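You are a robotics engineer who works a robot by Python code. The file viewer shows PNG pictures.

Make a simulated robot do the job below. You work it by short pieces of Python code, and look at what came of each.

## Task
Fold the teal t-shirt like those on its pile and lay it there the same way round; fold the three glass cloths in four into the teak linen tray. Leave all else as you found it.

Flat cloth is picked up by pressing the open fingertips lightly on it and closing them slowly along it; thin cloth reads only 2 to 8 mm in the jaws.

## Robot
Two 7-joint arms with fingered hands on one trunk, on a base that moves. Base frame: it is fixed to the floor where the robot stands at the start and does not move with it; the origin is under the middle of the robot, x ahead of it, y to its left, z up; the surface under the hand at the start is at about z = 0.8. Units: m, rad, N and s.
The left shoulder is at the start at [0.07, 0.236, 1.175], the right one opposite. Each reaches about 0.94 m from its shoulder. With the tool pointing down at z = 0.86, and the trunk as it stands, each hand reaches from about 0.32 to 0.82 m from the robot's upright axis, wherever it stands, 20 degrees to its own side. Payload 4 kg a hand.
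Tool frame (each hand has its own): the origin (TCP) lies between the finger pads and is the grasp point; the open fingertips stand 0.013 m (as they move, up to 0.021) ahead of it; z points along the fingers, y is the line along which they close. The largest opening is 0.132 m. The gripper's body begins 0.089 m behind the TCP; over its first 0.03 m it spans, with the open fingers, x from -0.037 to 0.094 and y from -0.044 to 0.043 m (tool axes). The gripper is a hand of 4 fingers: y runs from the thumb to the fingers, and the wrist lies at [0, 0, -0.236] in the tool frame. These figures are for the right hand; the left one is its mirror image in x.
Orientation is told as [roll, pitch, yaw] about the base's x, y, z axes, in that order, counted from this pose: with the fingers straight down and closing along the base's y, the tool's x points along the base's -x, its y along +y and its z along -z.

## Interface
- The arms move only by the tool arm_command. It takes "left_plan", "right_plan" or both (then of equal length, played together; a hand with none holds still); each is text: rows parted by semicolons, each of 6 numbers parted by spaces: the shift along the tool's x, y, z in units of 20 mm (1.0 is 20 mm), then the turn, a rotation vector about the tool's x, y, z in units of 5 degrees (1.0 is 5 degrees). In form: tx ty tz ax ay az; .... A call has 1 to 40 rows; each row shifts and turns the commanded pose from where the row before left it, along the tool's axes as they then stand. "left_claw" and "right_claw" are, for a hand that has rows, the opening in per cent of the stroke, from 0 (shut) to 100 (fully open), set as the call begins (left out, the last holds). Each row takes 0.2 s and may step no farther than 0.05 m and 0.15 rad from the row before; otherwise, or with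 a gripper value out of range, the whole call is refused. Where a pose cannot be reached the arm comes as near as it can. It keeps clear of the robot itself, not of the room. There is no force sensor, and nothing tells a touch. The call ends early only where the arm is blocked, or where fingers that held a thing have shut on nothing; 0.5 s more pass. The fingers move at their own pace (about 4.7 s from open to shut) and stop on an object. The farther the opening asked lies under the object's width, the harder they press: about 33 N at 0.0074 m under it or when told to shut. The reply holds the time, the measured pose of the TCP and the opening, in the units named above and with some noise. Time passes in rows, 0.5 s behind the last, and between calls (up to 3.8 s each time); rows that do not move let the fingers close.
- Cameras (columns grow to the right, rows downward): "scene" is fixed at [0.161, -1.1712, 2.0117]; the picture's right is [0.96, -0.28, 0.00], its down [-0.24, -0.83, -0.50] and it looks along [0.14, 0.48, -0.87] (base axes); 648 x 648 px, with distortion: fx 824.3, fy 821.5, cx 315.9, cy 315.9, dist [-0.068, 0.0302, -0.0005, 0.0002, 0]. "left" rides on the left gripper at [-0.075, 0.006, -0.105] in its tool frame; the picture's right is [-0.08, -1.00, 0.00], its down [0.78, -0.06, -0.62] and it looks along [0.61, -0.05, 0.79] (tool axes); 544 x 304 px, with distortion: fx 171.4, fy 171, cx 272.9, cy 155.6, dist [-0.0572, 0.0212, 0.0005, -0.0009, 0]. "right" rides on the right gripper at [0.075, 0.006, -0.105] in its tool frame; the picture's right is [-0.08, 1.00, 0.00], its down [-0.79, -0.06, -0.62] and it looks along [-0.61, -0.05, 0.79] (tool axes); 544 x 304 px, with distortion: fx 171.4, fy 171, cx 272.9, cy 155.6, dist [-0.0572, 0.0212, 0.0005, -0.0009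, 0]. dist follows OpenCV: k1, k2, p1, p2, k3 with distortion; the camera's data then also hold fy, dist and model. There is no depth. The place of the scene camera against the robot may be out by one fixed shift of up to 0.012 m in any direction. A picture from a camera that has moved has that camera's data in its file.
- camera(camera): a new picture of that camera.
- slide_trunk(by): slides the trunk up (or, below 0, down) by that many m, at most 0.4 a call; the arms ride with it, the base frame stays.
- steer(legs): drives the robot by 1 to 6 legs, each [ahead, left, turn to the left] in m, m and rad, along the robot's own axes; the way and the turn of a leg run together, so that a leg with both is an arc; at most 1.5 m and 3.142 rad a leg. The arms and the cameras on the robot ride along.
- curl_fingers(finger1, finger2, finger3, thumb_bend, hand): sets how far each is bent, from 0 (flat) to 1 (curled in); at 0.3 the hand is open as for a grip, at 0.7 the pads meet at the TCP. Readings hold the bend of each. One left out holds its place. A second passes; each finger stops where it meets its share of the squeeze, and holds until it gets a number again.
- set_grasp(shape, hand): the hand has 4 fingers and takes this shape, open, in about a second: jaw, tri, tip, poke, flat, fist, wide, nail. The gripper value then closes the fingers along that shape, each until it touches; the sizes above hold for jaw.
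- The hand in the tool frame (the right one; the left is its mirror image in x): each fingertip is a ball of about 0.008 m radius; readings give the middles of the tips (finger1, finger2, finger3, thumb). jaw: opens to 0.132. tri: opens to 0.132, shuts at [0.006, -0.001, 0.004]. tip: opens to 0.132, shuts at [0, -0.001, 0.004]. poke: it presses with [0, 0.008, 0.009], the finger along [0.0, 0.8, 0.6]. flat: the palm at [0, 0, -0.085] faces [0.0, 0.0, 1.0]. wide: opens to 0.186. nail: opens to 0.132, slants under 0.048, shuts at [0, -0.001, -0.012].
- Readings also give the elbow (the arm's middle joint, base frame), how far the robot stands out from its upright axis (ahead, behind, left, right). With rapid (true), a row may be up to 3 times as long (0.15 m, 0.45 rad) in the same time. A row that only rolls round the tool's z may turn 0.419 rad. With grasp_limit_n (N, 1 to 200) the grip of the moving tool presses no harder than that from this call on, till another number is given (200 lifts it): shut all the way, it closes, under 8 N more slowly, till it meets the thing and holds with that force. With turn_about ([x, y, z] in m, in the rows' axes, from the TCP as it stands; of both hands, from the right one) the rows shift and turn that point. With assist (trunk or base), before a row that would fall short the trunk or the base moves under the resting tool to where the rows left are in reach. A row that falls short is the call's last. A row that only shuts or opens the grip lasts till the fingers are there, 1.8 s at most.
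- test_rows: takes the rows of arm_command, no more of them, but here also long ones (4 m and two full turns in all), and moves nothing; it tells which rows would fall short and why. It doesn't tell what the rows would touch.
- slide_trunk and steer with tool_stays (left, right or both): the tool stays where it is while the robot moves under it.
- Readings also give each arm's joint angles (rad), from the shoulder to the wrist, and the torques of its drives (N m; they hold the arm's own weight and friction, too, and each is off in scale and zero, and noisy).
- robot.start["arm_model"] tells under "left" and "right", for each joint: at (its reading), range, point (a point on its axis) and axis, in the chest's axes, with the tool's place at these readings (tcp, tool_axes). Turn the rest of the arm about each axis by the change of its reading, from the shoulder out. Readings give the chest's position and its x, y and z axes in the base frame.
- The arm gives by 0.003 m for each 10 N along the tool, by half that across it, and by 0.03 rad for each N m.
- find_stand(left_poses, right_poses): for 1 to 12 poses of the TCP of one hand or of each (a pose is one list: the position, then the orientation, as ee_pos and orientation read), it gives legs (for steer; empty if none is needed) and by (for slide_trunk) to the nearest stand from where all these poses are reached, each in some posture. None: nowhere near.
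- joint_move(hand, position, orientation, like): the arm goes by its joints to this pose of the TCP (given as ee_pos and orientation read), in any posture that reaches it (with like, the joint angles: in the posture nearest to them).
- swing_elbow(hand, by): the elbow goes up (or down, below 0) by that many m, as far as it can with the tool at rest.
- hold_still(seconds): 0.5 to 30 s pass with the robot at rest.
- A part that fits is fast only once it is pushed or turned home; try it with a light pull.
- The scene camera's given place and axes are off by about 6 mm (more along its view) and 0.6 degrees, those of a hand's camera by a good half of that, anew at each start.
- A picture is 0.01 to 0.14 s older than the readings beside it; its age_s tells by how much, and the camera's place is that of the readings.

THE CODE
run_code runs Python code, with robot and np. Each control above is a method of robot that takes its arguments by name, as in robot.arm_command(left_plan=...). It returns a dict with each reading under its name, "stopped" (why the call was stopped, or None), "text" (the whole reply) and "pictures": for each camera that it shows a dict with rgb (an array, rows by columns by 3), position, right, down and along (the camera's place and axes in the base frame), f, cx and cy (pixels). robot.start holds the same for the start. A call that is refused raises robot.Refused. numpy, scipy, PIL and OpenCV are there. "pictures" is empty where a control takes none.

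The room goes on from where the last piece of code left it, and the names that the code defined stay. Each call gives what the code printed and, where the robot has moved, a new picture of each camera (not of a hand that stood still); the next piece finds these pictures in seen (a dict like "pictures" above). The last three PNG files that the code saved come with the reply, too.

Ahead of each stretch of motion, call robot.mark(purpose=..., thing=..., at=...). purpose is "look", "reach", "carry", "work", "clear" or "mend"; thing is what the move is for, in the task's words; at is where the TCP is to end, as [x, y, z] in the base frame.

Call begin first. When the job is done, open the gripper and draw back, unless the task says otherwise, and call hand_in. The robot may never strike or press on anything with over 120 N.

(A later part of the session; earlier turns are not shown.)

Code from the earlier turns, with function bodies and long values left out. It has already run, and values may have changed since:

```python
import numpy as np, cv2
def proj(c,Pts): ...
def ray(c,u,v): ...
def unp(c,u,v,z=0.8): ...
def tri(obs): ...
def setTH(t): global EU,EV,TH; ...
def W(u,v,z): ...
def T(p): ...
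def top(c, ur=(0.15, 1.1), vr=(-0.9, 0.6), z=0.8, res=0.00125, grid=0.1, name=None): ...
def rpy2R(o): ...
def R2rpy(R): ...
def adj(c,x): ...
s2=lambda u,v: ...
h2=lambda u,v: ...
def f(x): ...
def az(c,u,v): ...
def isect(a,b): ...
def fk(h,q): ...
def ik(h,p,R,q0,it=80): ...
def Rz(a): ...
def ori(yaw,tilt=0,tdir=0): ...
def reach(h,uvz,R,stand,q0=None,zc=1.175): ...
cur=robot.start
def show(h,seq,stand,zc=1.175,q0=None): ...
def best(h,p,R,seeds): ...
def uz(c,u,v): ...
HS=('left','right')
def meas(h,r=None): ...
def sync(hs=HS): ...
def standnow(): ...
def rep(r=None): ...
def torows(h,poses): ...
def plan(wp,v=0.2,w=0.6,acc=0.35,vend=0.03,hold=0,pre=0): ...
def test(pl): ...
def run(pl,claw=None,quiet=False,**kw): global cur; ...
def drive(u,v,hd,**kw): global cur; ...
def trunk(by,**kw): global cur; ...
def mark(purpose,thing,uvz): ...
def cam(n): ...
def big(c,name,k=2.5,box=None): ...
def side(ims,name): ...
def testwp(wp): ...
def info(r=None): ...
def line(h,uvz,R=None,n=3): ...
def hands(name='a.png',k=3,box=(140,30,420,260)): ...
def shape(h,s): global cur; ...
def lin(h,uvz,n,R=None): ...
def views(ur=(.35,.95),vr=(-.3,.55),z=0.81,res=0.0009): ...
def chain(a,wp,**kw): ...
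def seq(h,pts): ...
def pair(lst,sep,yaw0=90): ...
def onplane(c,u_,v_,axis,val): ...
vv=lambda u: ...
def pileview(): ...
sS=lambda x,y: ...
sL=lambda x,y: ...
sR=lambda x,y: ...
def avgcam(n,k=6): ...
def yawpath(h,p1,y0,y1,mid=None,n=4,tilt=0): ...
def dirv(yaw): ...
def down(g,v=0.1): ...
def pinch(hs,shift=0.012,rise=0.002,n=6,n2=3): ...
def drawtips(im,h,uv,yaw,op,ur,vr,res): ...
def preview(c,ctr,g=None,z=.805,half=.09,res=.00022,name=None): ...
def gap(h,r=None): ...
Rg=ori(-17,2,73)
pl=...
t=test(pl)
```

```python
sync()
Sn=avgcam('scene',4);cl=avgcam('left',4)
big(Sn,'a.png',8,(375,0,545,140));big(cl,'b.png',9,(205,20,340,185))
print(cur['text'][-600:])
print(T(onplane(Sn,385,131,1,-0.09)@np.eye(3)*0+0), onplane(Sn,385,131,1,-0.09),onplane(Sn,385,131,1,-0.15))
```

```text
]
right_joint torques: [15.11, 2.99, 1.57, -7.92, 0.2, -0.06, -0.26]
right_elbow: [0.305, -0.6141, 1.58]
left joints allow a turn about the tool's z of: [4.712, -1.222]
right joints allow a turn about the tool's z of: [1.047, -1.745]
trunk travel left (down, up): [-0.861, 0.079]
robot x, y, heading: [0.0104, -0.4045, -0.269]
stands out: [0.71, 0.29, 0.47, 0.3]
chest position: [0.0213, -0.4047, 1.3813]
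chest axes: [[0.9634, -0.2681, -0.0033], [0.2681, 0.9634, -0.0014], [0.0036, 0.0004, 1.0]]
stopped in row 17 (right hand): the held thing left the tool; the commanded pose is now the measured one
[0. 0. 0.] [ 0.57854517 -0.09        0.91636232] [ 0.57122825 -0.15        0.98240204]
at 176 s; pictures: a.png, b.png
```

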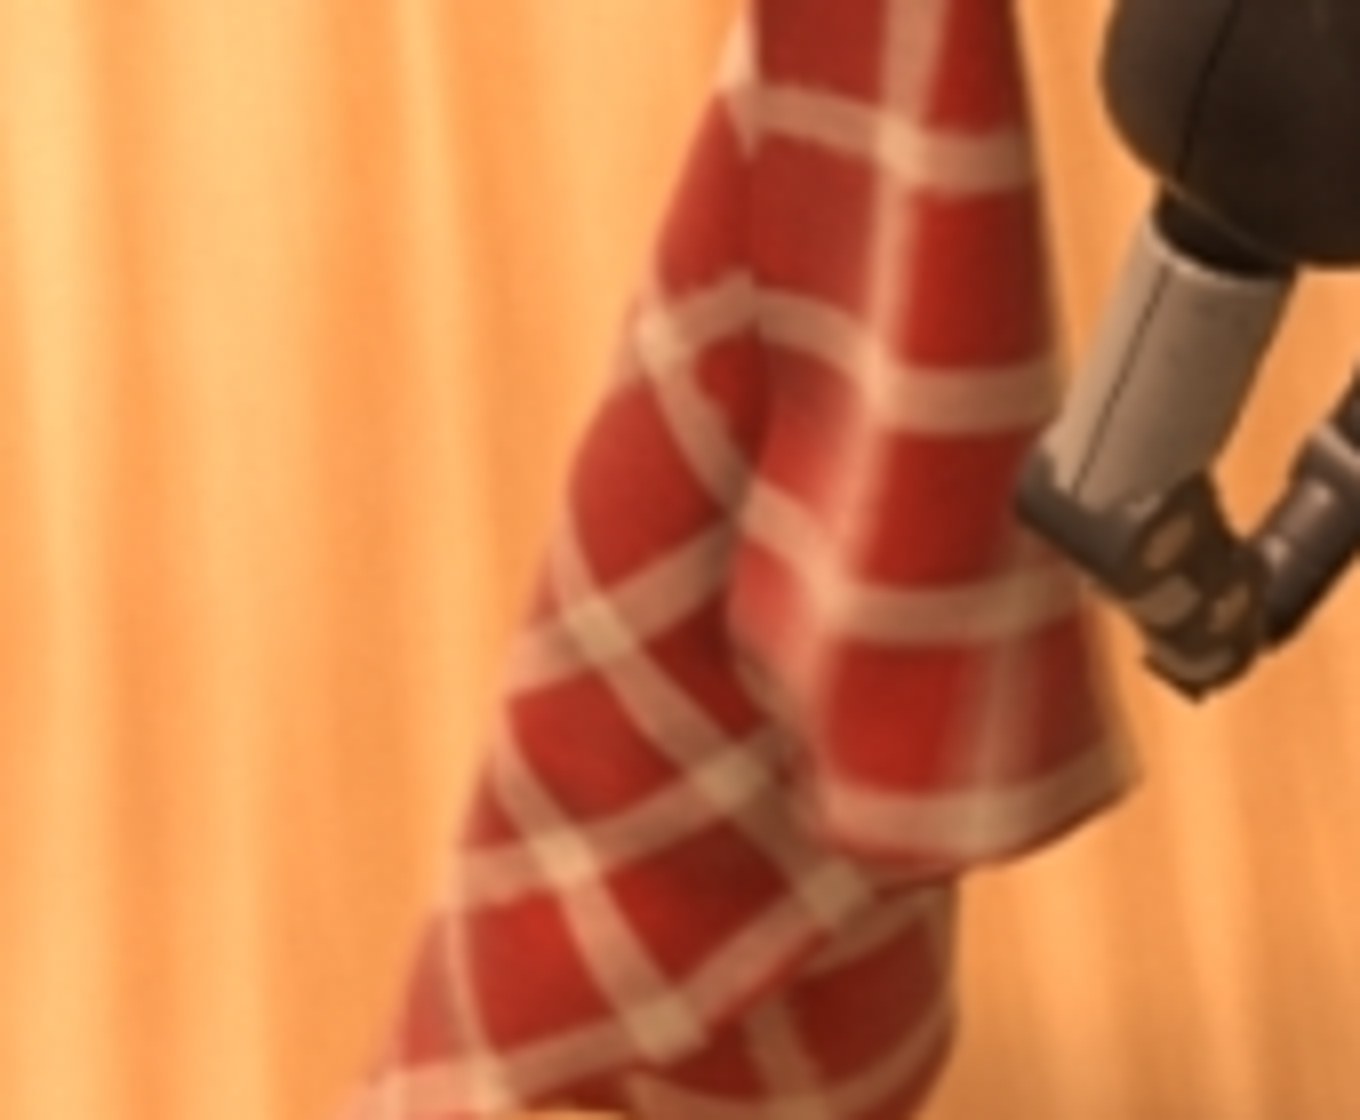

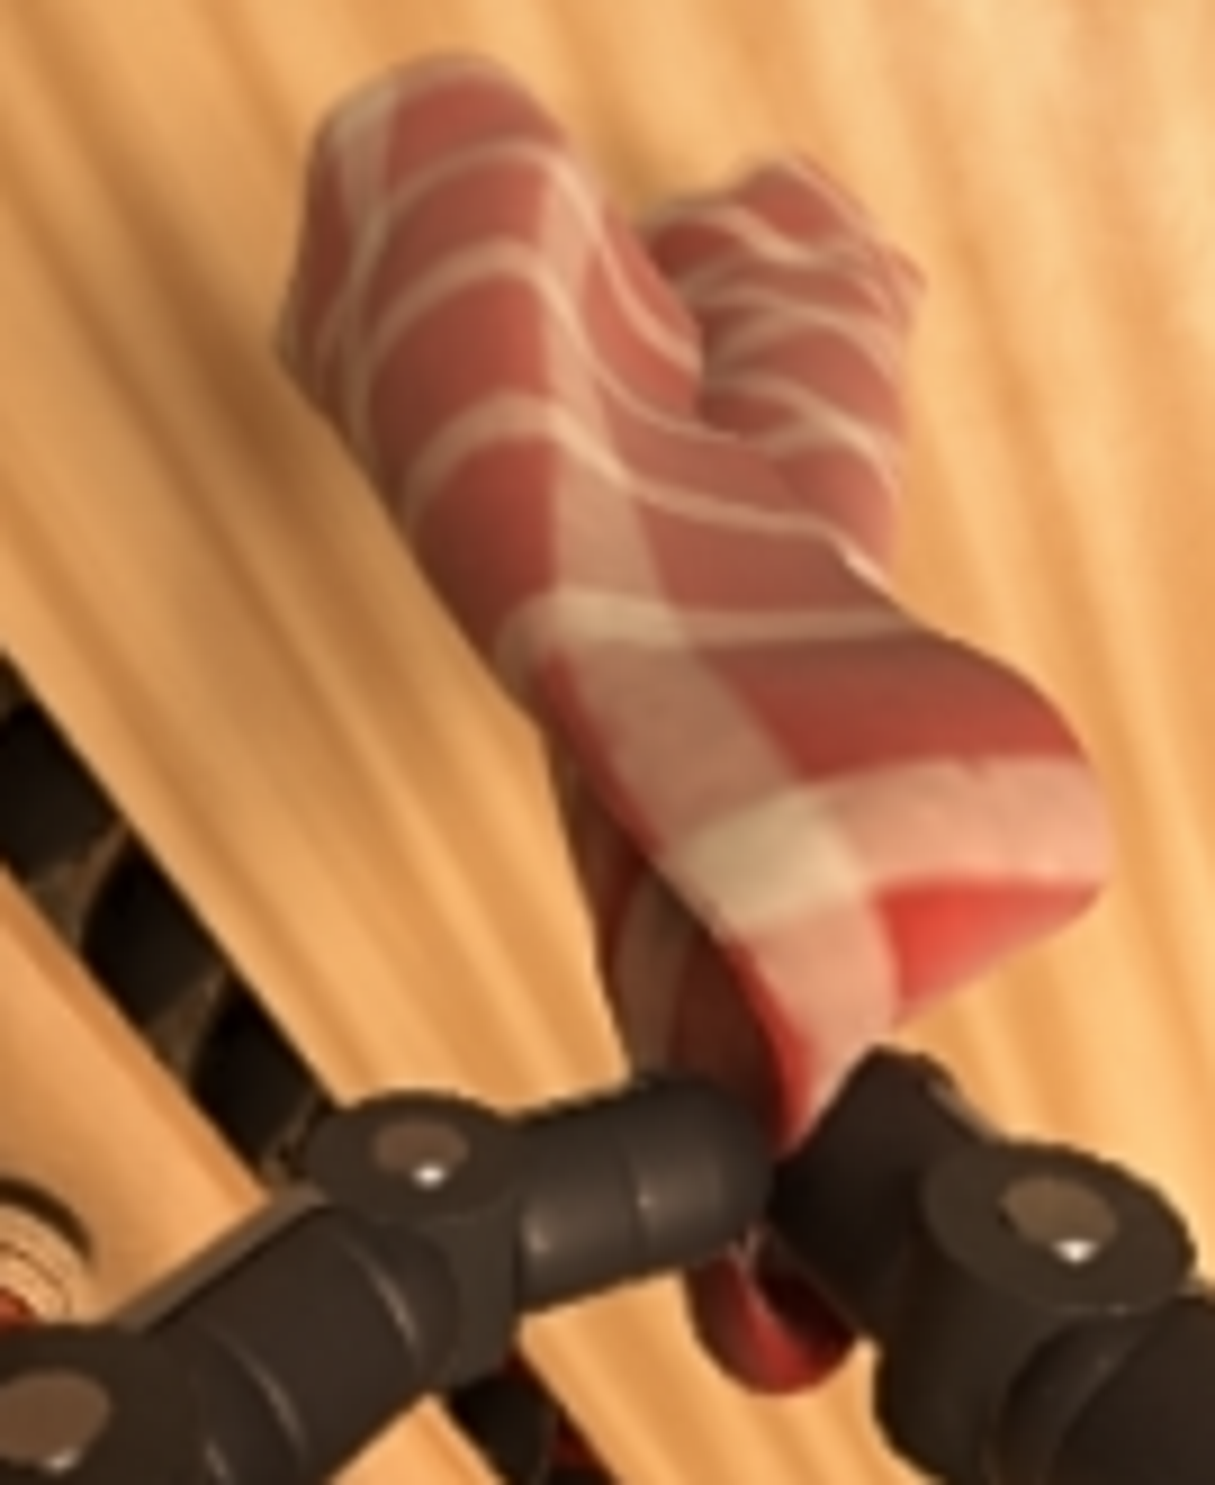

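```python
print(rep())
S=cam('scene'); L=cam('left'); Rr=cam('right')
big(S,'s.png',1.5)
big(L,'l.png',2)
big(Rr,'r.png',2)
```

```text
t 171.0 stopped stopped in row 17 (right hand): the held thing left the tool; the commanded pose is now the measured one stand [ 0.117 -0.387 -0.063] chest z 1.3813
  left [ 0.7184 -0.0878  1.2821] err mm [0. 0. 0.] deg 0.0 w 0.0103 q [ 2.4   0.49 -2.41  1.4  -1.35  0.75  1.7 ]
  right [ 0.719  -0.3331  1.2835] err mm [0. 0. 0.] deg 0.0 w 0.0 q [ 2.28 -0.26 -2.28  0.98 -1.24  1.04  2.05]
None
at 180 s; pictures: s.png, l.png, r.png
```

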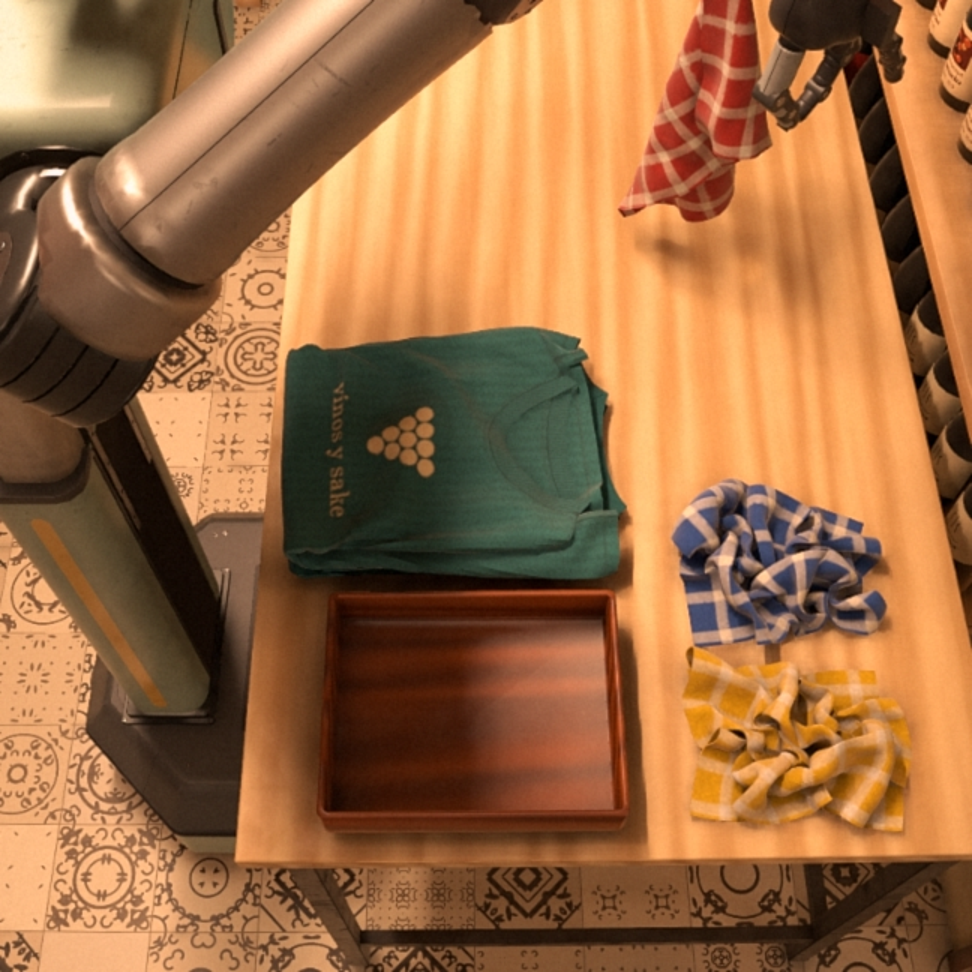

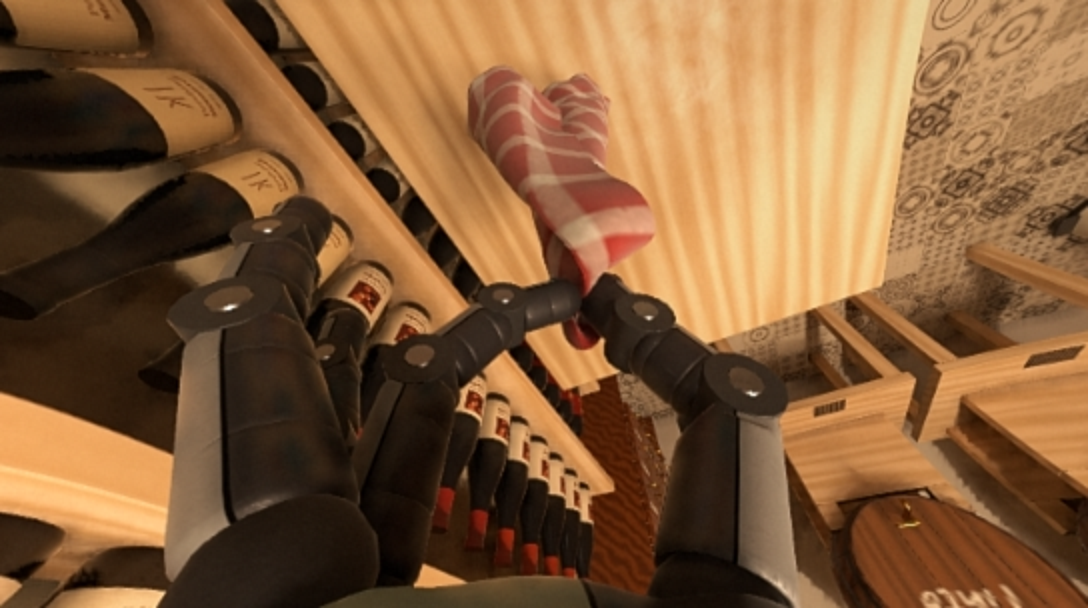

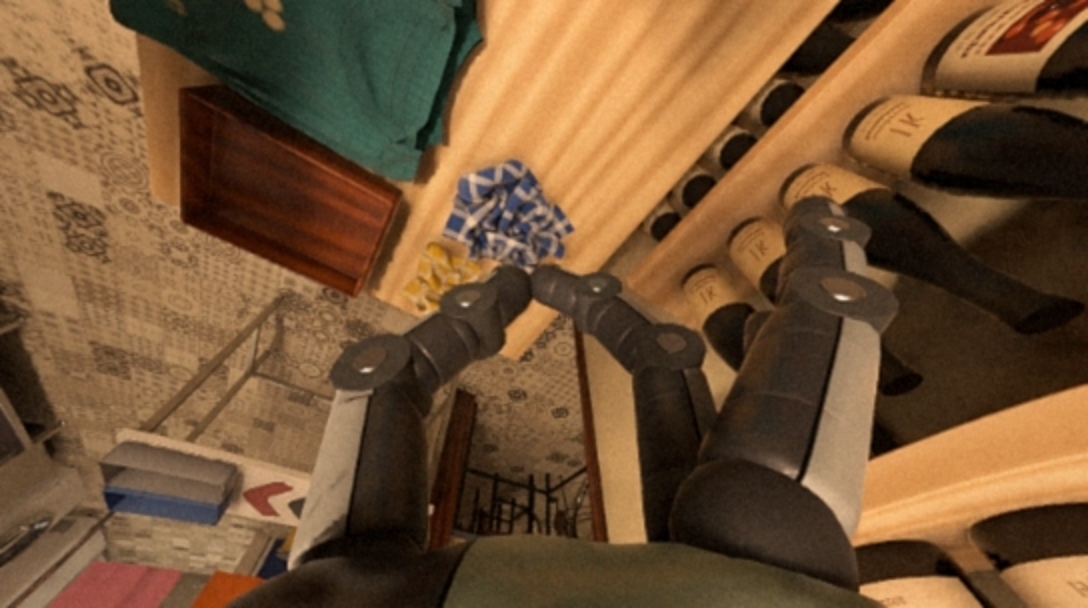

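```python
S=avgcam('scene',5); L=avgcam('left',5)
big(S,'s.png',5,(395,0,545,160))
big(L,'l.png',8,(220,20,340,185))
```

```text
at 180 s; pictures: s.png, l.png
```

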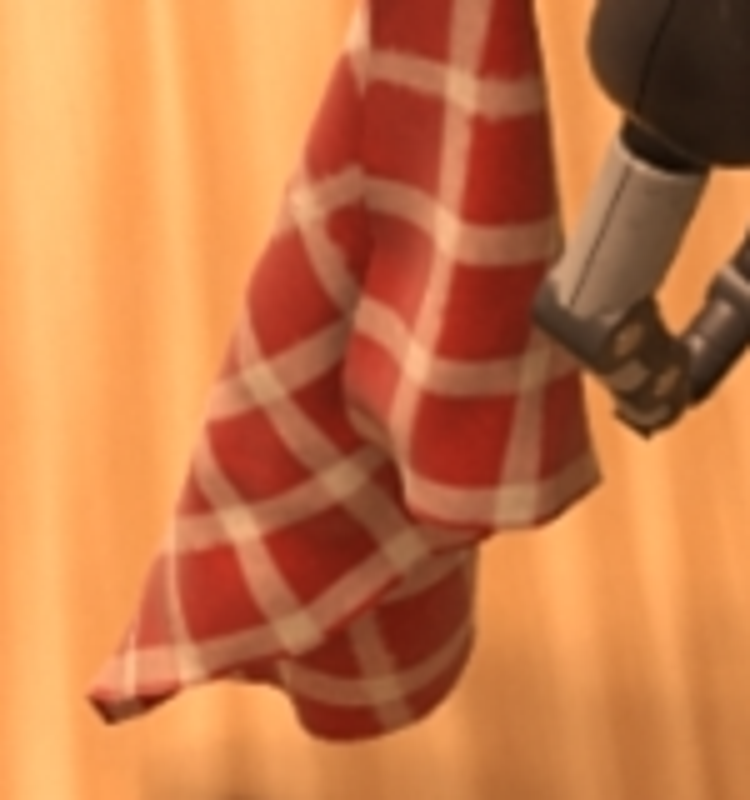

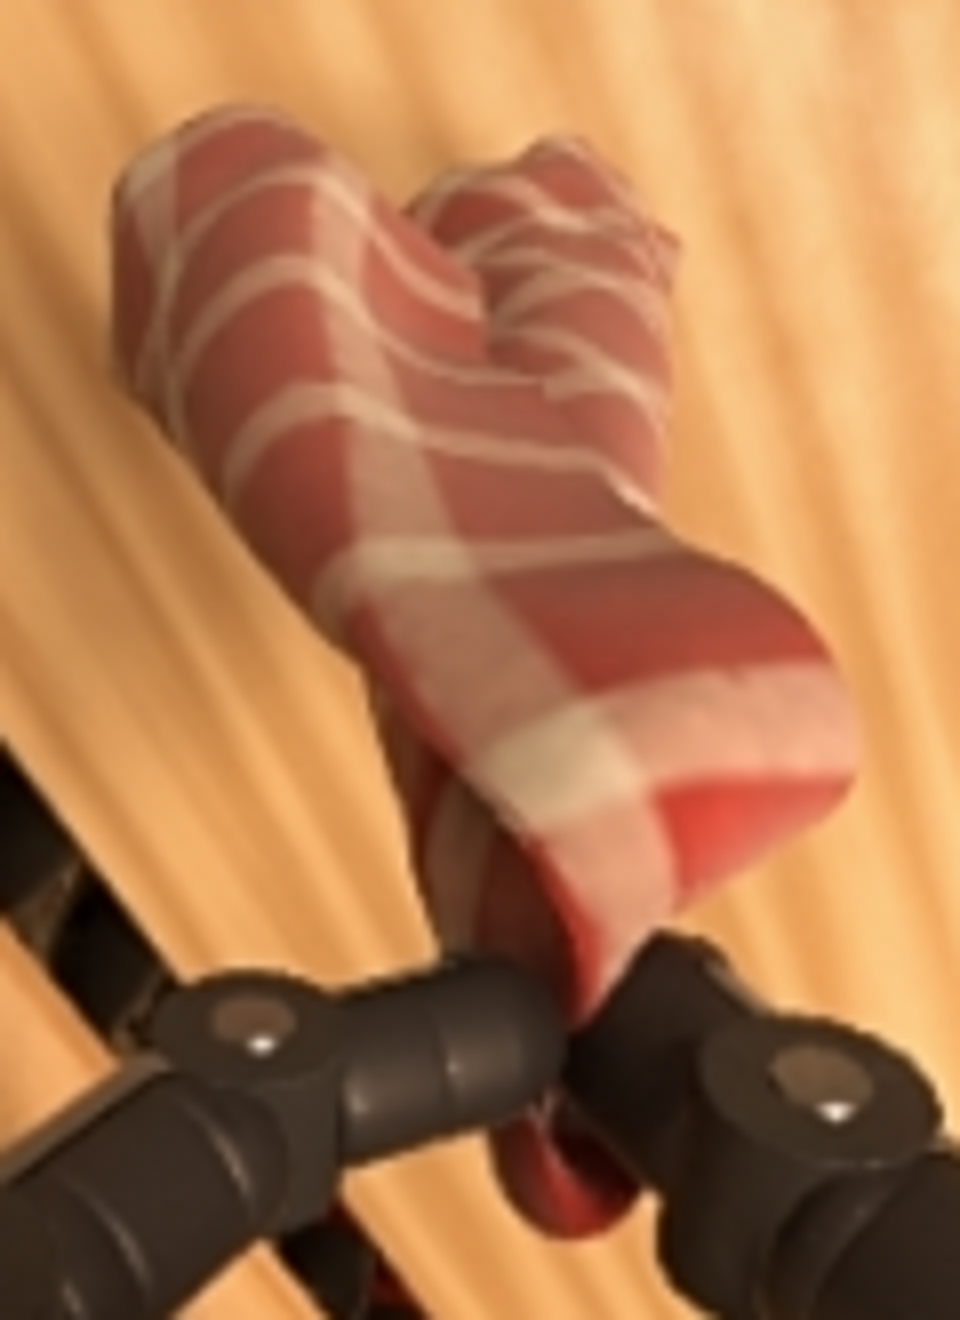

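```python
sc=lambda x,y:(S,395+x/5,y/5); lc=lambda x,y:(L,220+x/8,20+y/8)
for nm,a,b in [('corner',(602,478),(113,200)),('x1',(515,505),(150,170)),('x2a',(405,490),(300,122)),('x2b',(412,362),(335,190)),('x2c',(450,238),(345,280)),('x2d',(460,90),(360,400)),('low',(92,700),(680,245))]:
    print(nm, tri([sc(*a),lc(*b)]))
print(T(meas('left')[0]))
```

```text
corner (array([ 0.68953128, -0.3557757 ,  1.07215947]), [np.float64(0.00837140184774135), np.float64(0.008371401847741093)])
x1 (array([ 0.67392096, -0.35146573,  1.0612166 ]), [np.float64(0.0003785589556695288), np.float64(0.00037855895566975766)])
x2a (array([ 0.64483213, -0.33590596,  1.06028474]), [np.float64(0.0018136319813945494), np.float64(0.0018136319813945067)])
x2b (array([ 0.64433434, -0.32377748,  1.10328663]), [np.float64(0.0015415009924371174), np.float64(0.0015415009924374518)])
x2c (array([ 0.650085  , -0.3158707 ,  1.14468844]), [np.float64(0.000782040642779295), np.float64(0.0007820406427793833)])
x2d (array([ 0.65080752, -0.30640414,  1.19219983]), [np.float64(0.001317917496447027), np.float64(0.0013179174964469006)])
low (array([ 0.59461586, -0.23194657,  0.86568799]), [np.float64(2.5466036669720113e-05), np.float64(2.546603666945989e-05)])
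[ 0.71836037 -0.08777052  1.2821    ]
at 180 s; pictures: none, as the robot has not moved
```

```python
print(cur['text'][-1800:])
for h in ['left','right']:
    p,R=meas(h);t=np.array(cur[h+'_fingertips']);print(h,((t-p)@R).round(3))
```

```text
t: 171.0
left_ee_pos: [0.6695, -0.2748, 1.2821]
left_orientation: [0.004, 0.002, -2.395]
left_width: 0.0103
left_shape: tip
left_bend: [0.26, 0.77, 0.27, 0.61]
left_fingertips: [[-0.0228, 0.0779, 0.0022], [-0.0005, -0.0054, -0.0003], [0.0231, 0.0784, 0.0036], [0.0001, -0.0234, 0.001]]
left_joint angles: [2.398, 0.489, -2.407, 1.395, -1.353, 0.754, 1.702]
left_joint torques: [19.39, -4.73, 6.19, -5.7, 0.15, 0.3, -0.13]
left_elbow: [0.4079, -0.1201, 1.5988]
right_ee_pos: [0.6052, -0.5116, 1.2835]
right_orientation: [0.002, -0.004, -1.164]
right_width: 0.0
right_shape: tip
right_bend: [0.01, 0.71, 0.01, 0.69]
right_fingertips: [[0.0236, 0.1027, -0.0119], [0.0003, 0.0063, 0.0059], [-0.0226, 0.1019, -0.0115], [-0.0002, -0.0109, 0.0035]]
right_joint angles: [2.276, -0.258, -2.276, 0.976, -1.236, 1.042, 2.054]
right_joint torques: [15.11, 2.99, 1.57, -7.92, 0.2, -0.06, -0.26]
right_elbow: [0.305, -0.6141, 1.58]
left joints allow a turn about the tool's z of: [4.712, -1.222]
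right joints allow a turn about the tool's z of: [1.047, -1.745]
trunk travel left (down, up): [-0.861, 0.079]
robot x, y, heading: [0.0104, -0.4045, -0.269]
stands out: [0.71, 0.29, 0.47, 0.3]
chest position: [0.0213, -0.4047, 1.3813]
chest axes: [[0.9634, -0.2681, -0.0033], [0.2681, 0.9634, -0.0014], [0.0036, 0.0004, 1.0]]
stopped in row 17 (right hand): the held thing left the tool; the commanded pose is now the measured one
left [[-0.271 -0.734  1.276]
 [-0.311 -0.658  1.279]
 [-0.237 -0.703  1.275]
 [-0.323 -0.644  1.278]]
right [[ 0.799 -0.294  1.292]
 [ 0.72  -0.353  1.274]
 [ 0.817 -0.336  1.291]
 [ 0.704 -0.36   1.276]]
at 180 s; pictures: none, as the robot has not moved
```

```python
st=(0.117,-0.08,0)
q=show('left',[((0.718,-0.088,1.282),(238,0,0)),((0.69,-0.06,1.30),(200,0,0)),((0.66,-0.02,1.31),(150,0,0)),((0.62,0.02,1.32),(90,0,0)),((0.62,0.16,1.15),(90,0,0)),((0.5,0.16,0.9),(90,0,0)),((0.45,0.16,0.9),(90,0,0)),((0.65,0.16,0.82),(90,15,180))],st,zc=1.381)
q=show('right',[((0.719,-0.333,1.283),(-52,0,0)),((0.69,-0.31,1.2),(0,15,90)),((0.66,-0.28,1.1),(45,35,90)),((0.62,-0.22,1.0),(90,55,90)),((0.62,-0.05,0.97),(90,55,90)),((0.62,-0.16,1.15),(90,0,0)),((0.45,-0.16,0.9),(90,0,0)),((0.65,-0.16,0.82),(90,15,180)),((0.58,0.0,0.815),(0,0,0)),((0.58,0.0,0.815),(180,0,0)),((0.55,-0.4,1.1),(130,0,0)),((0.35,-0.68,0.83),(90,0,0)),((0.55,-0.68,0.83),(90,0,0))],st,zc=1.381)
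```

```text
l (0.718, -0.088, 1.282) (238, 0, 0) err 0.000 [ 2.23 -0.16 -2.23  0.99 -1.34  0.96  2.04] elb [0.46 0.08 1.58]
l (0.69, -0.06, 1.3) (200, 0, 0) err 0.000 [ 2.37 -0.03 -2.25  1.27 -1.18  0.96  1.55] elb [0.44 0.12 1.62]
l (0.66, -0.02, 1.31) (150, 0, 0) err 0.000 [ 2.53  0.08 -2.36  1.53 -0.94  0.99  0.85] elb [0.4  0.16 1.65]
l (0.62, 0.02, 1.32) (90, 0, 0) err 0.000 [ 2.73  0.13 -2.53  1.76 -0.65  1.01 -0.03] elb [0.34 0.18 1.69]
l (0.62, 0.16, 1.15) (90, 0, 0) err 0.000 [ 2.4   0.54 -2.53  1.94 -0.91  0.49 -0.35] elb [0.41 0.32 1.59]
l (0.5, 0.16, 0.9) (90, 0, 0) err 0.000 [ 1.79  0.65 -2.53  2.09 -0.75 -0.21 -0.31] elb [0.47 0.35 1.42]
l (0.45, 0.16, 0.9) (90, 0, 0) err 0.000 [ 1.76  0.7  -2.54  2.23 -0.78 -0.34 -0.26] elb [0.46 0.37 1.41]
l (0.65, 0.16, 0.82) (90, 15, 180) err 0.000 [ 1.47  0.25 -2.51  1.05 -0.8   0.55 -0.63] elb [0.52 0.22 1.32]
r (0.719, -0.333, 1.283) (-52, 0, 0) err 0.000 [ 2.37  0.36 -2.43  1.34 -1.28  0.83  1.68] elb [ 0.43 -0.42  1.6 ]
r (0.69, -0.31, 1.2) (0, 15, 90) err 0.000 [ 2.33  0.62 -2.44  1.63 -0.9   0.73  1.03] elb [ 0.41 -0.5   1.57]
r (0.66, -0.28, 1.1) (45, 35, 90) err 0.000 [ 2.13  0.83 -2.52  1.76 -0.45  0.64  0.29] elb [ 0.41 -0.56  1.49]
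r (0.62, -0.22, 1.0) (90, 55, 90) err 0.000 [ 1.74  0.85 -2.53  1.71  0.07  0.61 -0.5 ] elb [ 0.43 -0.57  1.4 ]
r (0.62, -0.05, 0.97) (90, 55, 90) err 0.000 [ 1.55  0.53 -2.35  1.66  0.1   0.32 -0.34] elb [ 0.49 -0.47  1.35]
r (0.62, -0.16, 1.15) (90, 0, 0) err 0.000 [ 2.33  0.19 -2.37  1.85 -0.78  0.56  0.01] elb [ 0.45 -0.36  1.6 ]
r (0.45, -0.16, 0.9) (90, 0, 0) err 0.000 [ 1.8   0.05 -2.5   2.12 -0.64 -0.21  0.28] elb [ 0.53 -0.31  1.44]
r (0.65, -0.16, 0.82) (90, 15, 180) err 0.000 [ 1.43 -0.07 -2.54  0.91 -0.77  0.65 -0.37] elb [ 0.52 -0.27  1.31]
r (0.58, 0.0, 0.815) (0, 0, 0) err 0.000 [ 1.23 -0.14 -1.98  1.08 -1.11 -0.13  1.26] elb [ 0.5  -0.24  1.26]
r (0.58, 0.0, 0.815) (180, 0, 0) err 0.000 [ 0.36 -0.23 -0.5   1.16 -0.86 -1.59  2.97] elb [ 0.33 -0.22  1.08]
r (0.55, -0.4, 1.1) (130, 0, 0) err 0.123 [-0.04 -0.01  0.23  2.33 -0.   -1.98  2.22] elb [ 0.2  -0.32  1.03]
r (0.35, -0.68, 0.83) (90, 0, 0) err 0.000 [-0.03  0.06  1.04  1.71  0.31 -1.75  1.8 ] elb [ 0.19 -0.36  1.04]
r (0.55, -0.68, 0.83) (90, 0, 0) err 0.000 [ 0.28  0.27  0.67  1.25  0.34 -1.65  2.08] elb [ 0.3  -0.43  1.07]
at 180 s; pictures: none, as the robot has not moved
```

```python
mark('carry','red glass cloth',(0.718,-0.088,1.282))
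r=drive(0.117,-0.09,0,tool_stays='both')
print(r['stopped'])
if not r['stopped']:
    mark('mend','red glass cloth',(0.62,0.02,1.32))
    wl=yawpath('left',(0.62,0.02,1.32),238,90,n=4)
    wr=[((0.72,-0.33,1.23),ori(-17,10,90)),((0.71,-0.31,1.16),ori(19,25,90)),((0.70,-0.28,1.09),ori(55,40,90)),((0.68,-0.23,1.02),ori(90,55,90))]
    pl=plan({'left':wl,'right':wr},v=0.15,w=0.6,hold=3)
    t=test(pl);print(t['text'][:600])
```

```text
t 186.3 stopped None stand [ 0.122 -0.09  -0.292] chest z 1.3811
  left [ 0.7199 -0.0911  1.2817] err mm [0. 0. 0.] deg 0.0 w 0.0103 q [ 2.25 -0.08 -2.14  1.1  -1.36  0.87  2.09]
  right [ 0.7199 -0.3368  1.2834] err mm [0. 0. 0.] deg 0.0 w 0.0 q [ 2.42  0.39 -2.41  1.44 -1.25  0.8   1.74]
None
28 rows: every row is in reach
left fingertips at the last pose, as now bent (base frame): [[0.534, -0.101, 1.316], [0.609, -0.145, 1.319], [0.522, -0.145, 1.315], [0.625, -0.15, 1.317]]
right fingertips at the last pose, as now bent (base frame): [[0.504, -0.392, 1.003], [0.592, -0.396, 1.017], [0.511, -0.367, 1.04], [0.605, -0.401, 1.018]]
every row is in reach
left fingertips at the last pose, as now bent (base frame): [[0.534, -0.101, 1.316], [0.609, -0.145, 1.319], [0.522, -0.145, 1.315], [0.625, -0.15, 1.317]]
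right fingertips at the last pose, as now bent (base frame): [[0.504, -0.392, 1.003], [0.592, -0.396, 1.017], [0.511, -0.367, 1.04], [0.605, -0.401, 1.018]]
at 186 s; pictures: scene, right, left
```

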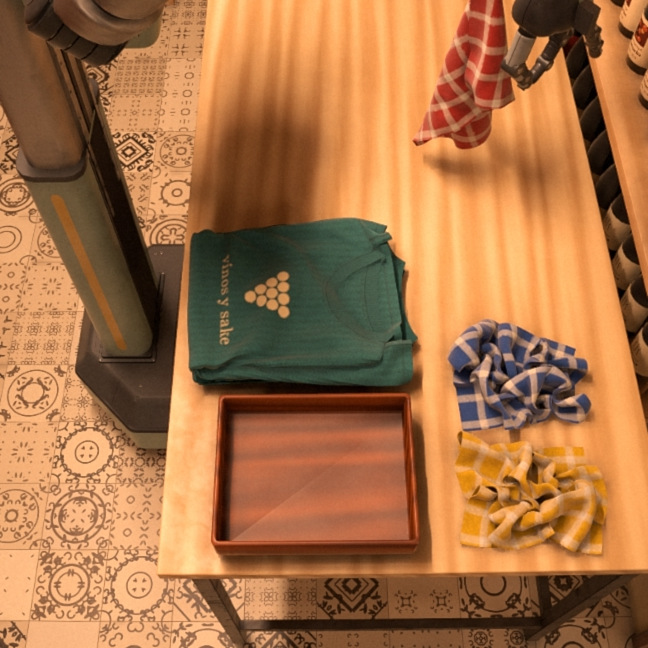

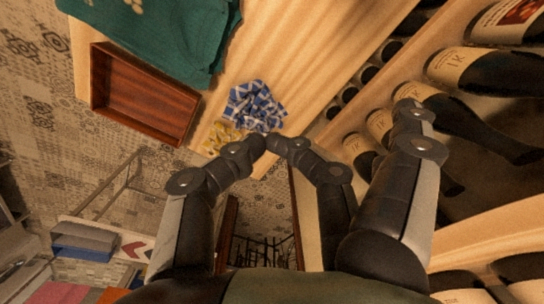

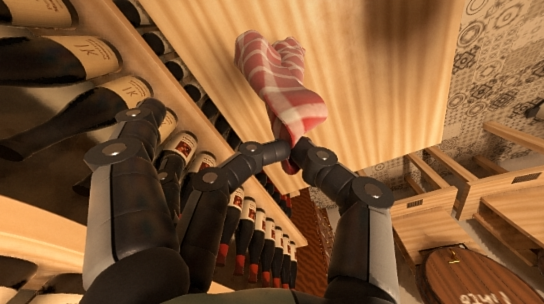

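```python
r=run(pl,claw={'right':0.05})
S=avgcam('scene',3); L=avgcam('left',3); Rr=avgcam('right',3)
big(S,'s.png',4,(300,0,560,200))
big(L,'l.png',4,(170,20,400,230))
big(Rr,'r.png',3,(110,0,440,304))
```

```text
t 192.8 stopped None stand [ 0.122 -0.09  -0.292] chest z 1.3804
  left [0.6193 0.0217 1.3186] err mm [-0.7  1.7 -1.4] deg 0.2 w 0.0103 q [ 2.58  0.33 -2.2   1.78 -1.16  0.87 -0.24]
  right [ 0.6801 -0.2289  1.0199] err mm [ 0.1  1.1 -0.1] deg 0.3 w 0.0498 q [ 1.58  0.89 -2.14  1.58 -0.27  0.68 -0.61]
at 193 s; pictures: scene, right, left, s.png, l.png, r.png
```

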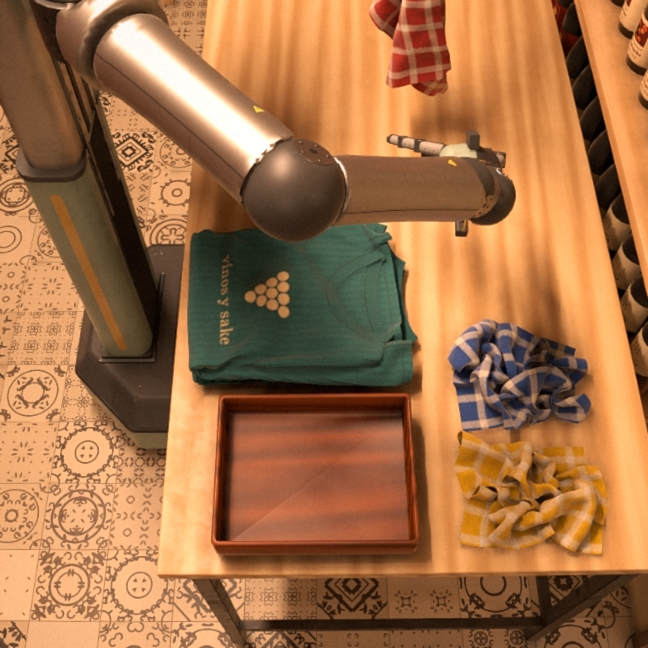

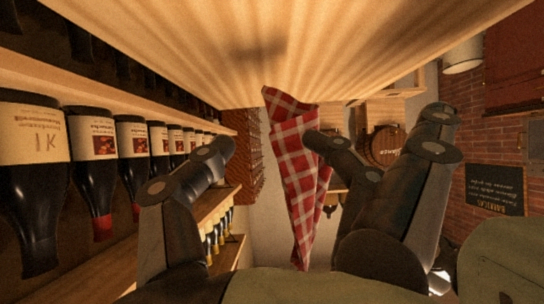

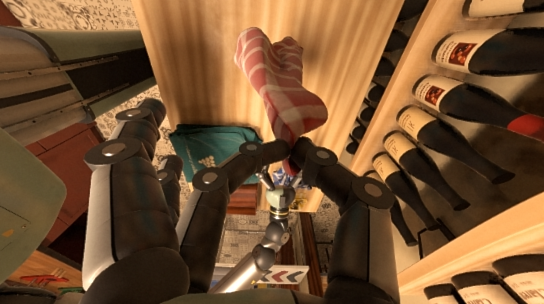

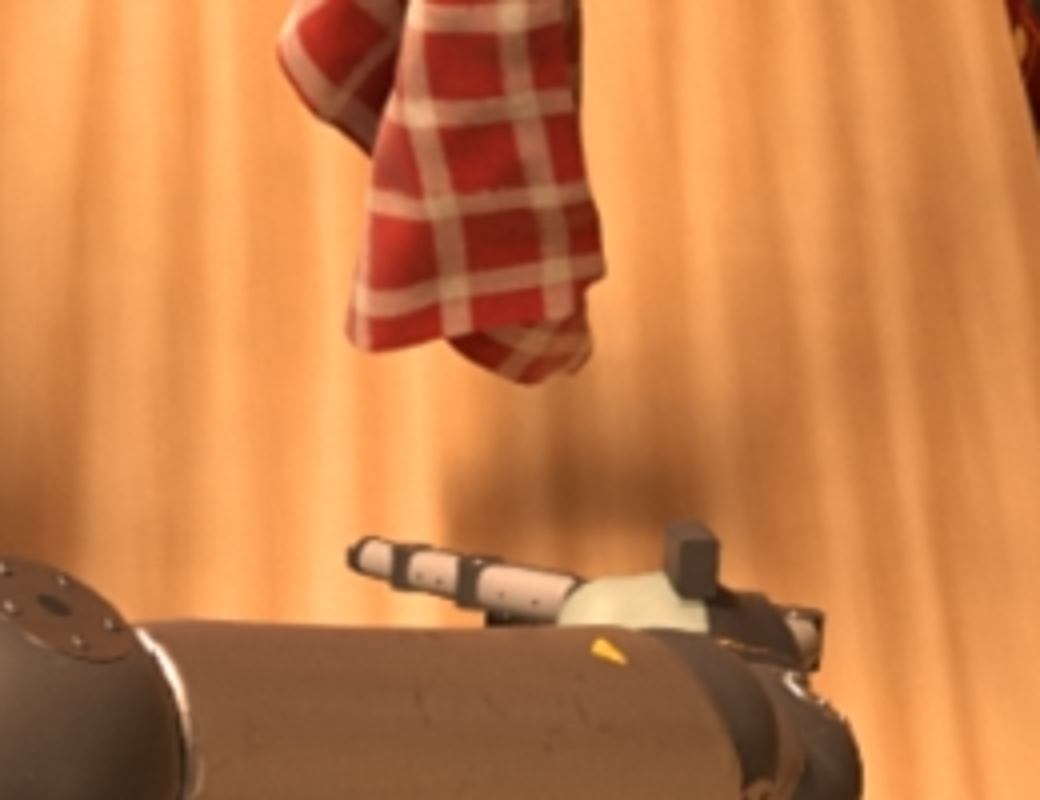

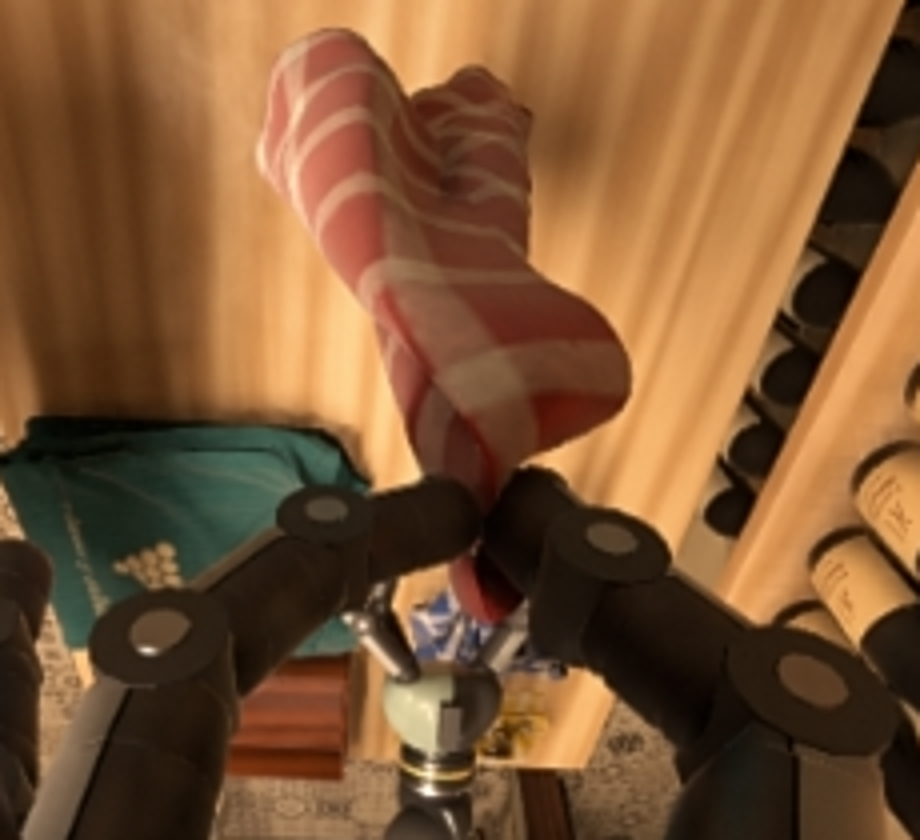

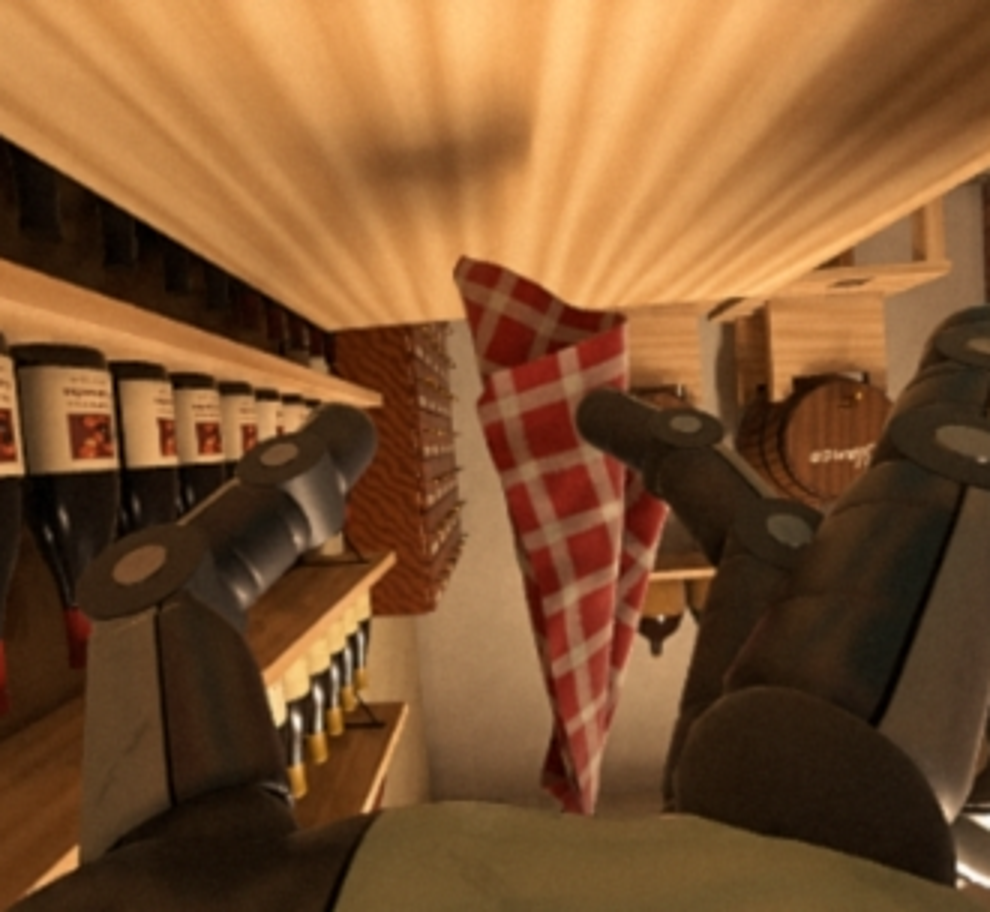

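```python
S=avgcam('scene',8); Rr=avgcam('right',8)
big(S,'s.png',12,(380,20,465,100))
im=big(Rr,None,10,(250,75,340,180)); im.save('r.png')
big(Rr,'r2.png',8,(260,160,340,280))
```

```text
at 193 s; pictures: s.png, r.png, r2.png
```

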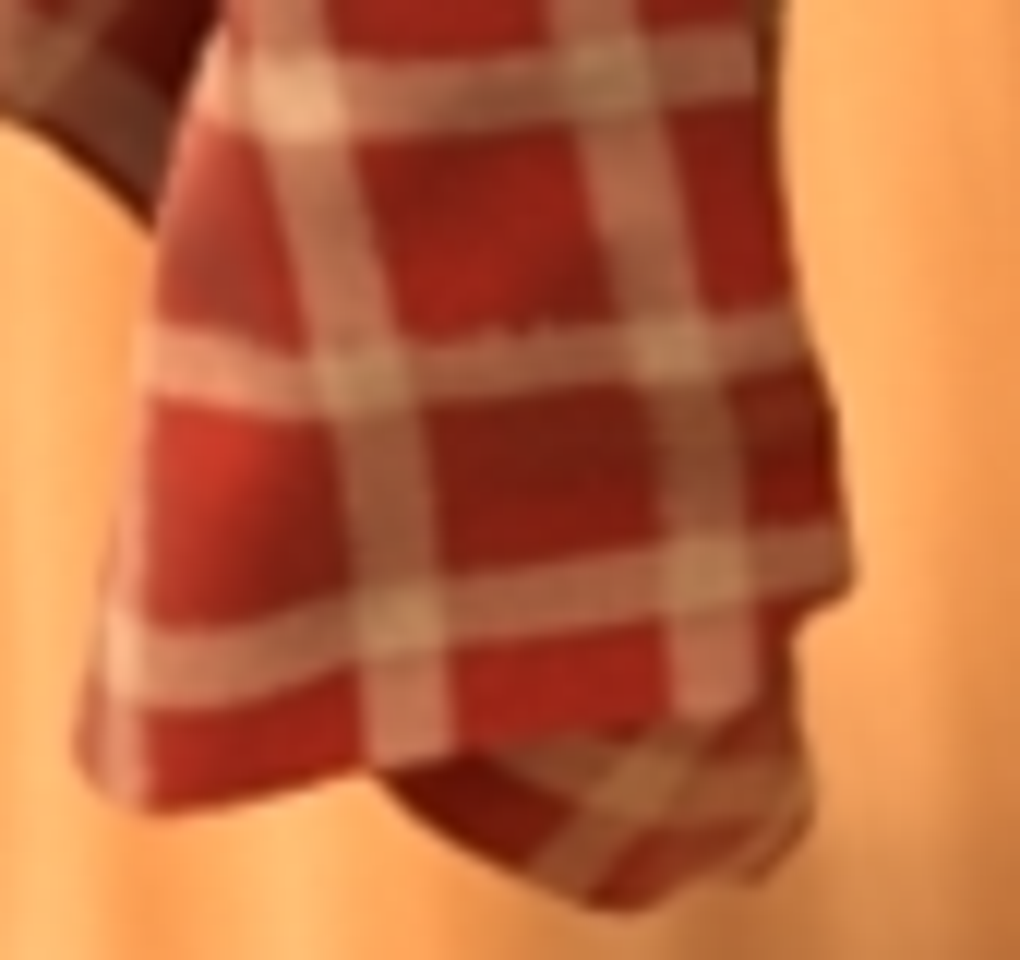

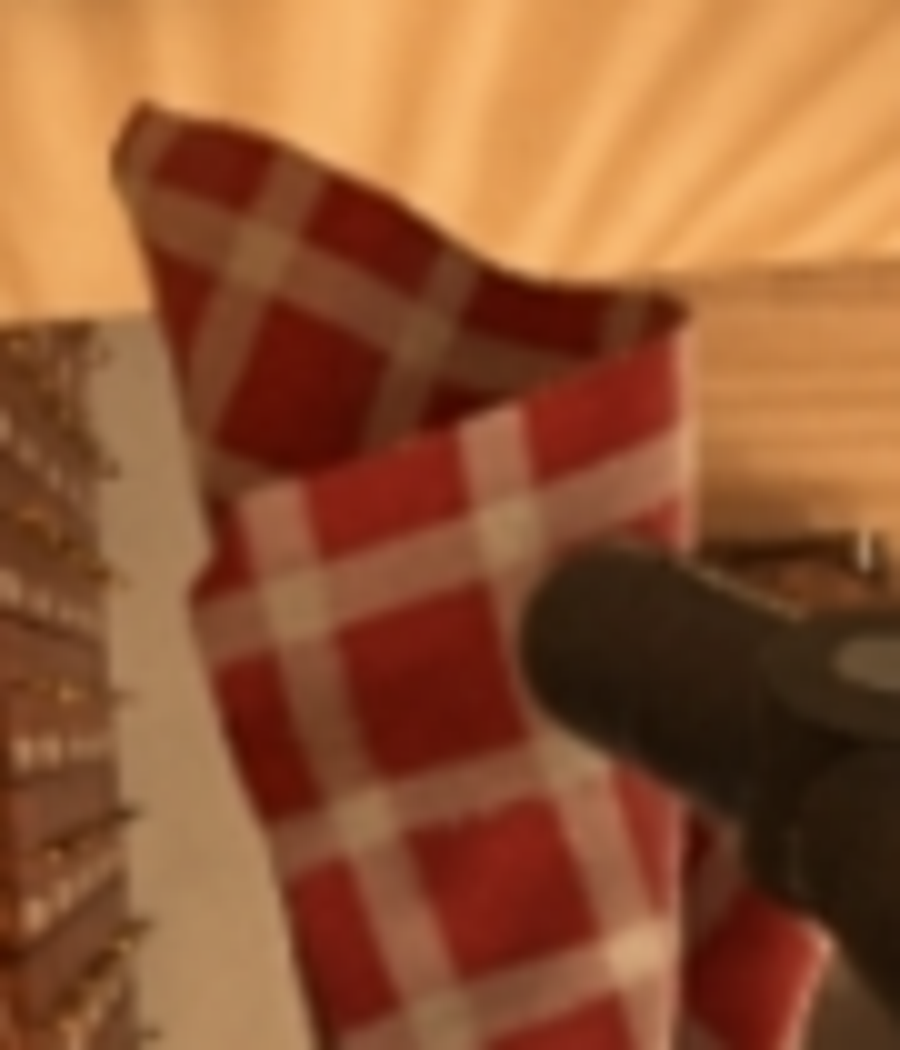

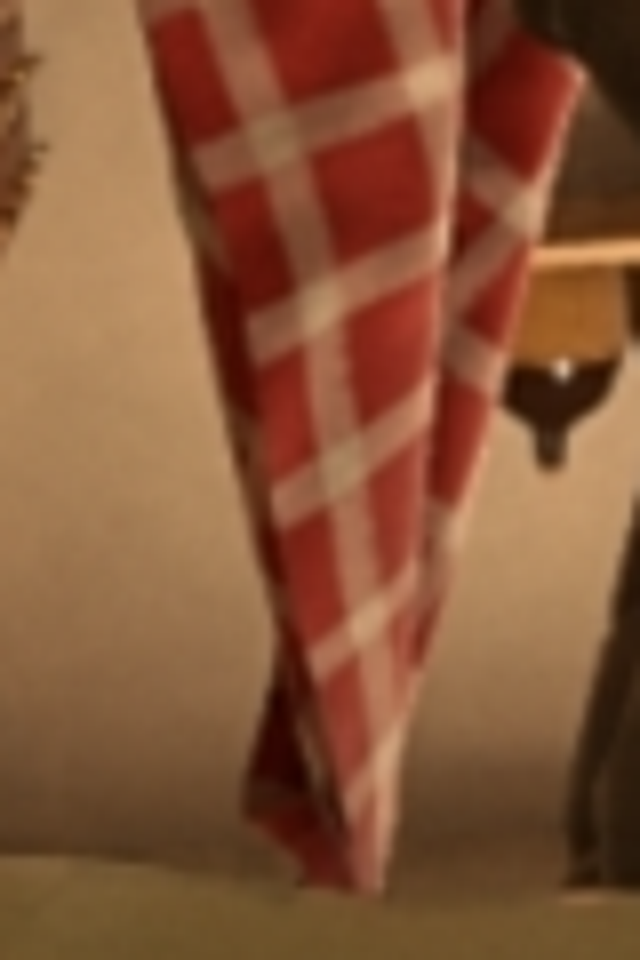

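```python
sc=lambda x,y:(S,380+x/12-.5,20+y/12-.5); rc=lambda x,y:(Rr,250+x/10-.5,75+y/10-.5)
P={}
for nm,a,b in [('A',(705,565),(298,603)),('B',(400,620),(512,530)),('C',(670,350),(365,822)),('D',(365,385),(580,765)),('E',(605,70),(437,1020)),('F',(300,95),(635,960)),('edge',(853,585),(192,600)),('bot',(710,715),(270,485)),('low',(760,880),(145,100))]:
    p,res=tri([sc(*a),rc(*b)]);P[nm]=T(p);print(nm,P[nm].round(4),np.round(res[0],4))
n=np.cross(P['A']-P['B'],P['C']-P['A']);n/=np.linalg.norm(n);print('normal',n.round(2),np.linalg.norm(P['A']-P['B']),np.linalg.norm(P['A']-P['C']),np.linalg.norm(P['E']-P['C']))
print('from left pinch',np.linalg.norm(P['A']-T(meas('left')[0])))
```

```text
A [ 0.6732 -0.014   0.9953] 0.0041
B [ 0.6302 -0.0112  0.9832] 0.0038
C [ 0.6627 -0.0181  1.0395] 0.0042
D [ 0.6203 -0.0149  1.0309] 0.0034
E [ 0.65   -0.0091  1.0814] 0.0045
F [ 0.6089 -0.0027  1.0723] 0.0039
edge [ 0.6943 -0.0169  0.9937] 0.0039
bot [ 0.6767 -0.0203  0.9723] 0.0046
low [0.7017 0.046  0.872 ] 0.0041
normal [-0.03 -0.99 -0.1 ] 0.044796960671332355 0.04562299959310121 0.044676856737216095
from left pinch 0.32967103436524064
at 193 s; pictures: none, as the robot has not moved
```

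```python
c0=T(meas('left')[0]);a=np.radians(-80)
rot=lambda p:np.r_[c0[:2]+Rz(a)[:2,:2]@(p[:2]-c0[:2]),p[2]]
Ap=rot(P['A']);print(Ap, rot(P['B']), rot(P['edge']))
Rg=ori(100,70,100);zg=T(Rg[:,2])
pre=Ap-zg*0.07
mark('mend','red glass cloth',tuple(Ap))
pl=plan({'left':[((0.62,0.02,1.32),ori(50)),((0.62,0.02,1.32),ori(10))],'right':[((0.64,-0.17,1.022),ori(95,63,95)),(tuple(pre),Rg)]},v=0.12,w=0.6,hold=4)
t=test(pl);print(t['text'][:200])
if 'short' not in t['text']:
    r=run(pl,claw={'right':0.045})
    S=avgcam('scene',4); Rr=avgcam('right',4)
    big(S,'s.png',6,(340,0,480,150))
    big(Rr,'r.png',4,(160,30,400,280))
```

```text
[ 0.59356903 -0.03754666  0.99532667] [0.58879453 0.00530059 0.98315765] [ 0.59426763 -0.05877193  0.99374647]
18 rows: every row is in reach
left fingertips at the last pose, as now bent (base frame): [[0.633, -0.068, 1.316], [0.602, -0.149, 1.319], [0.587, -0.064, 1.315], [0.601, -0.166, 1.317]]
right fingertips at the last pose, as now bent (base frame): [[0.453, -0.267, 1.001], [0.524, -0.25, 1.017], [0.455, -0.251, 1.044], [0.592, -0.257, 1.017]]
every row is in reach
left fingertips at the last pose, as now bent (base frame): [[0.633, -0.068, 1.316], [0.602, -0.149, 1.319], [0.587, -0.064, 1.315], [0.601, -0.166, 1.317]]
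right fingertips at t
t 196.7 stopped None stand [ 0.122 -0.09  -0.292] chest z 1.3808
  left [0.6195 0.0222 1.3188] err mm [-0.5  2.2 -1.2] deg 0.2 w 0.01 q [ 2.57  0.33 -2.18  1.77 -1.18  0.86 -1.65]
  right [ 0.6056 -0.1011  1.0193] err mm [0.6 1.2 0. ] deg 0.2 w 0.0447 q [ 1.36  0.76 -2.03  1.65 -0.09  0.7  -0.63]
at 198 s; pictures: scene, right, left, s.png, r.png
```

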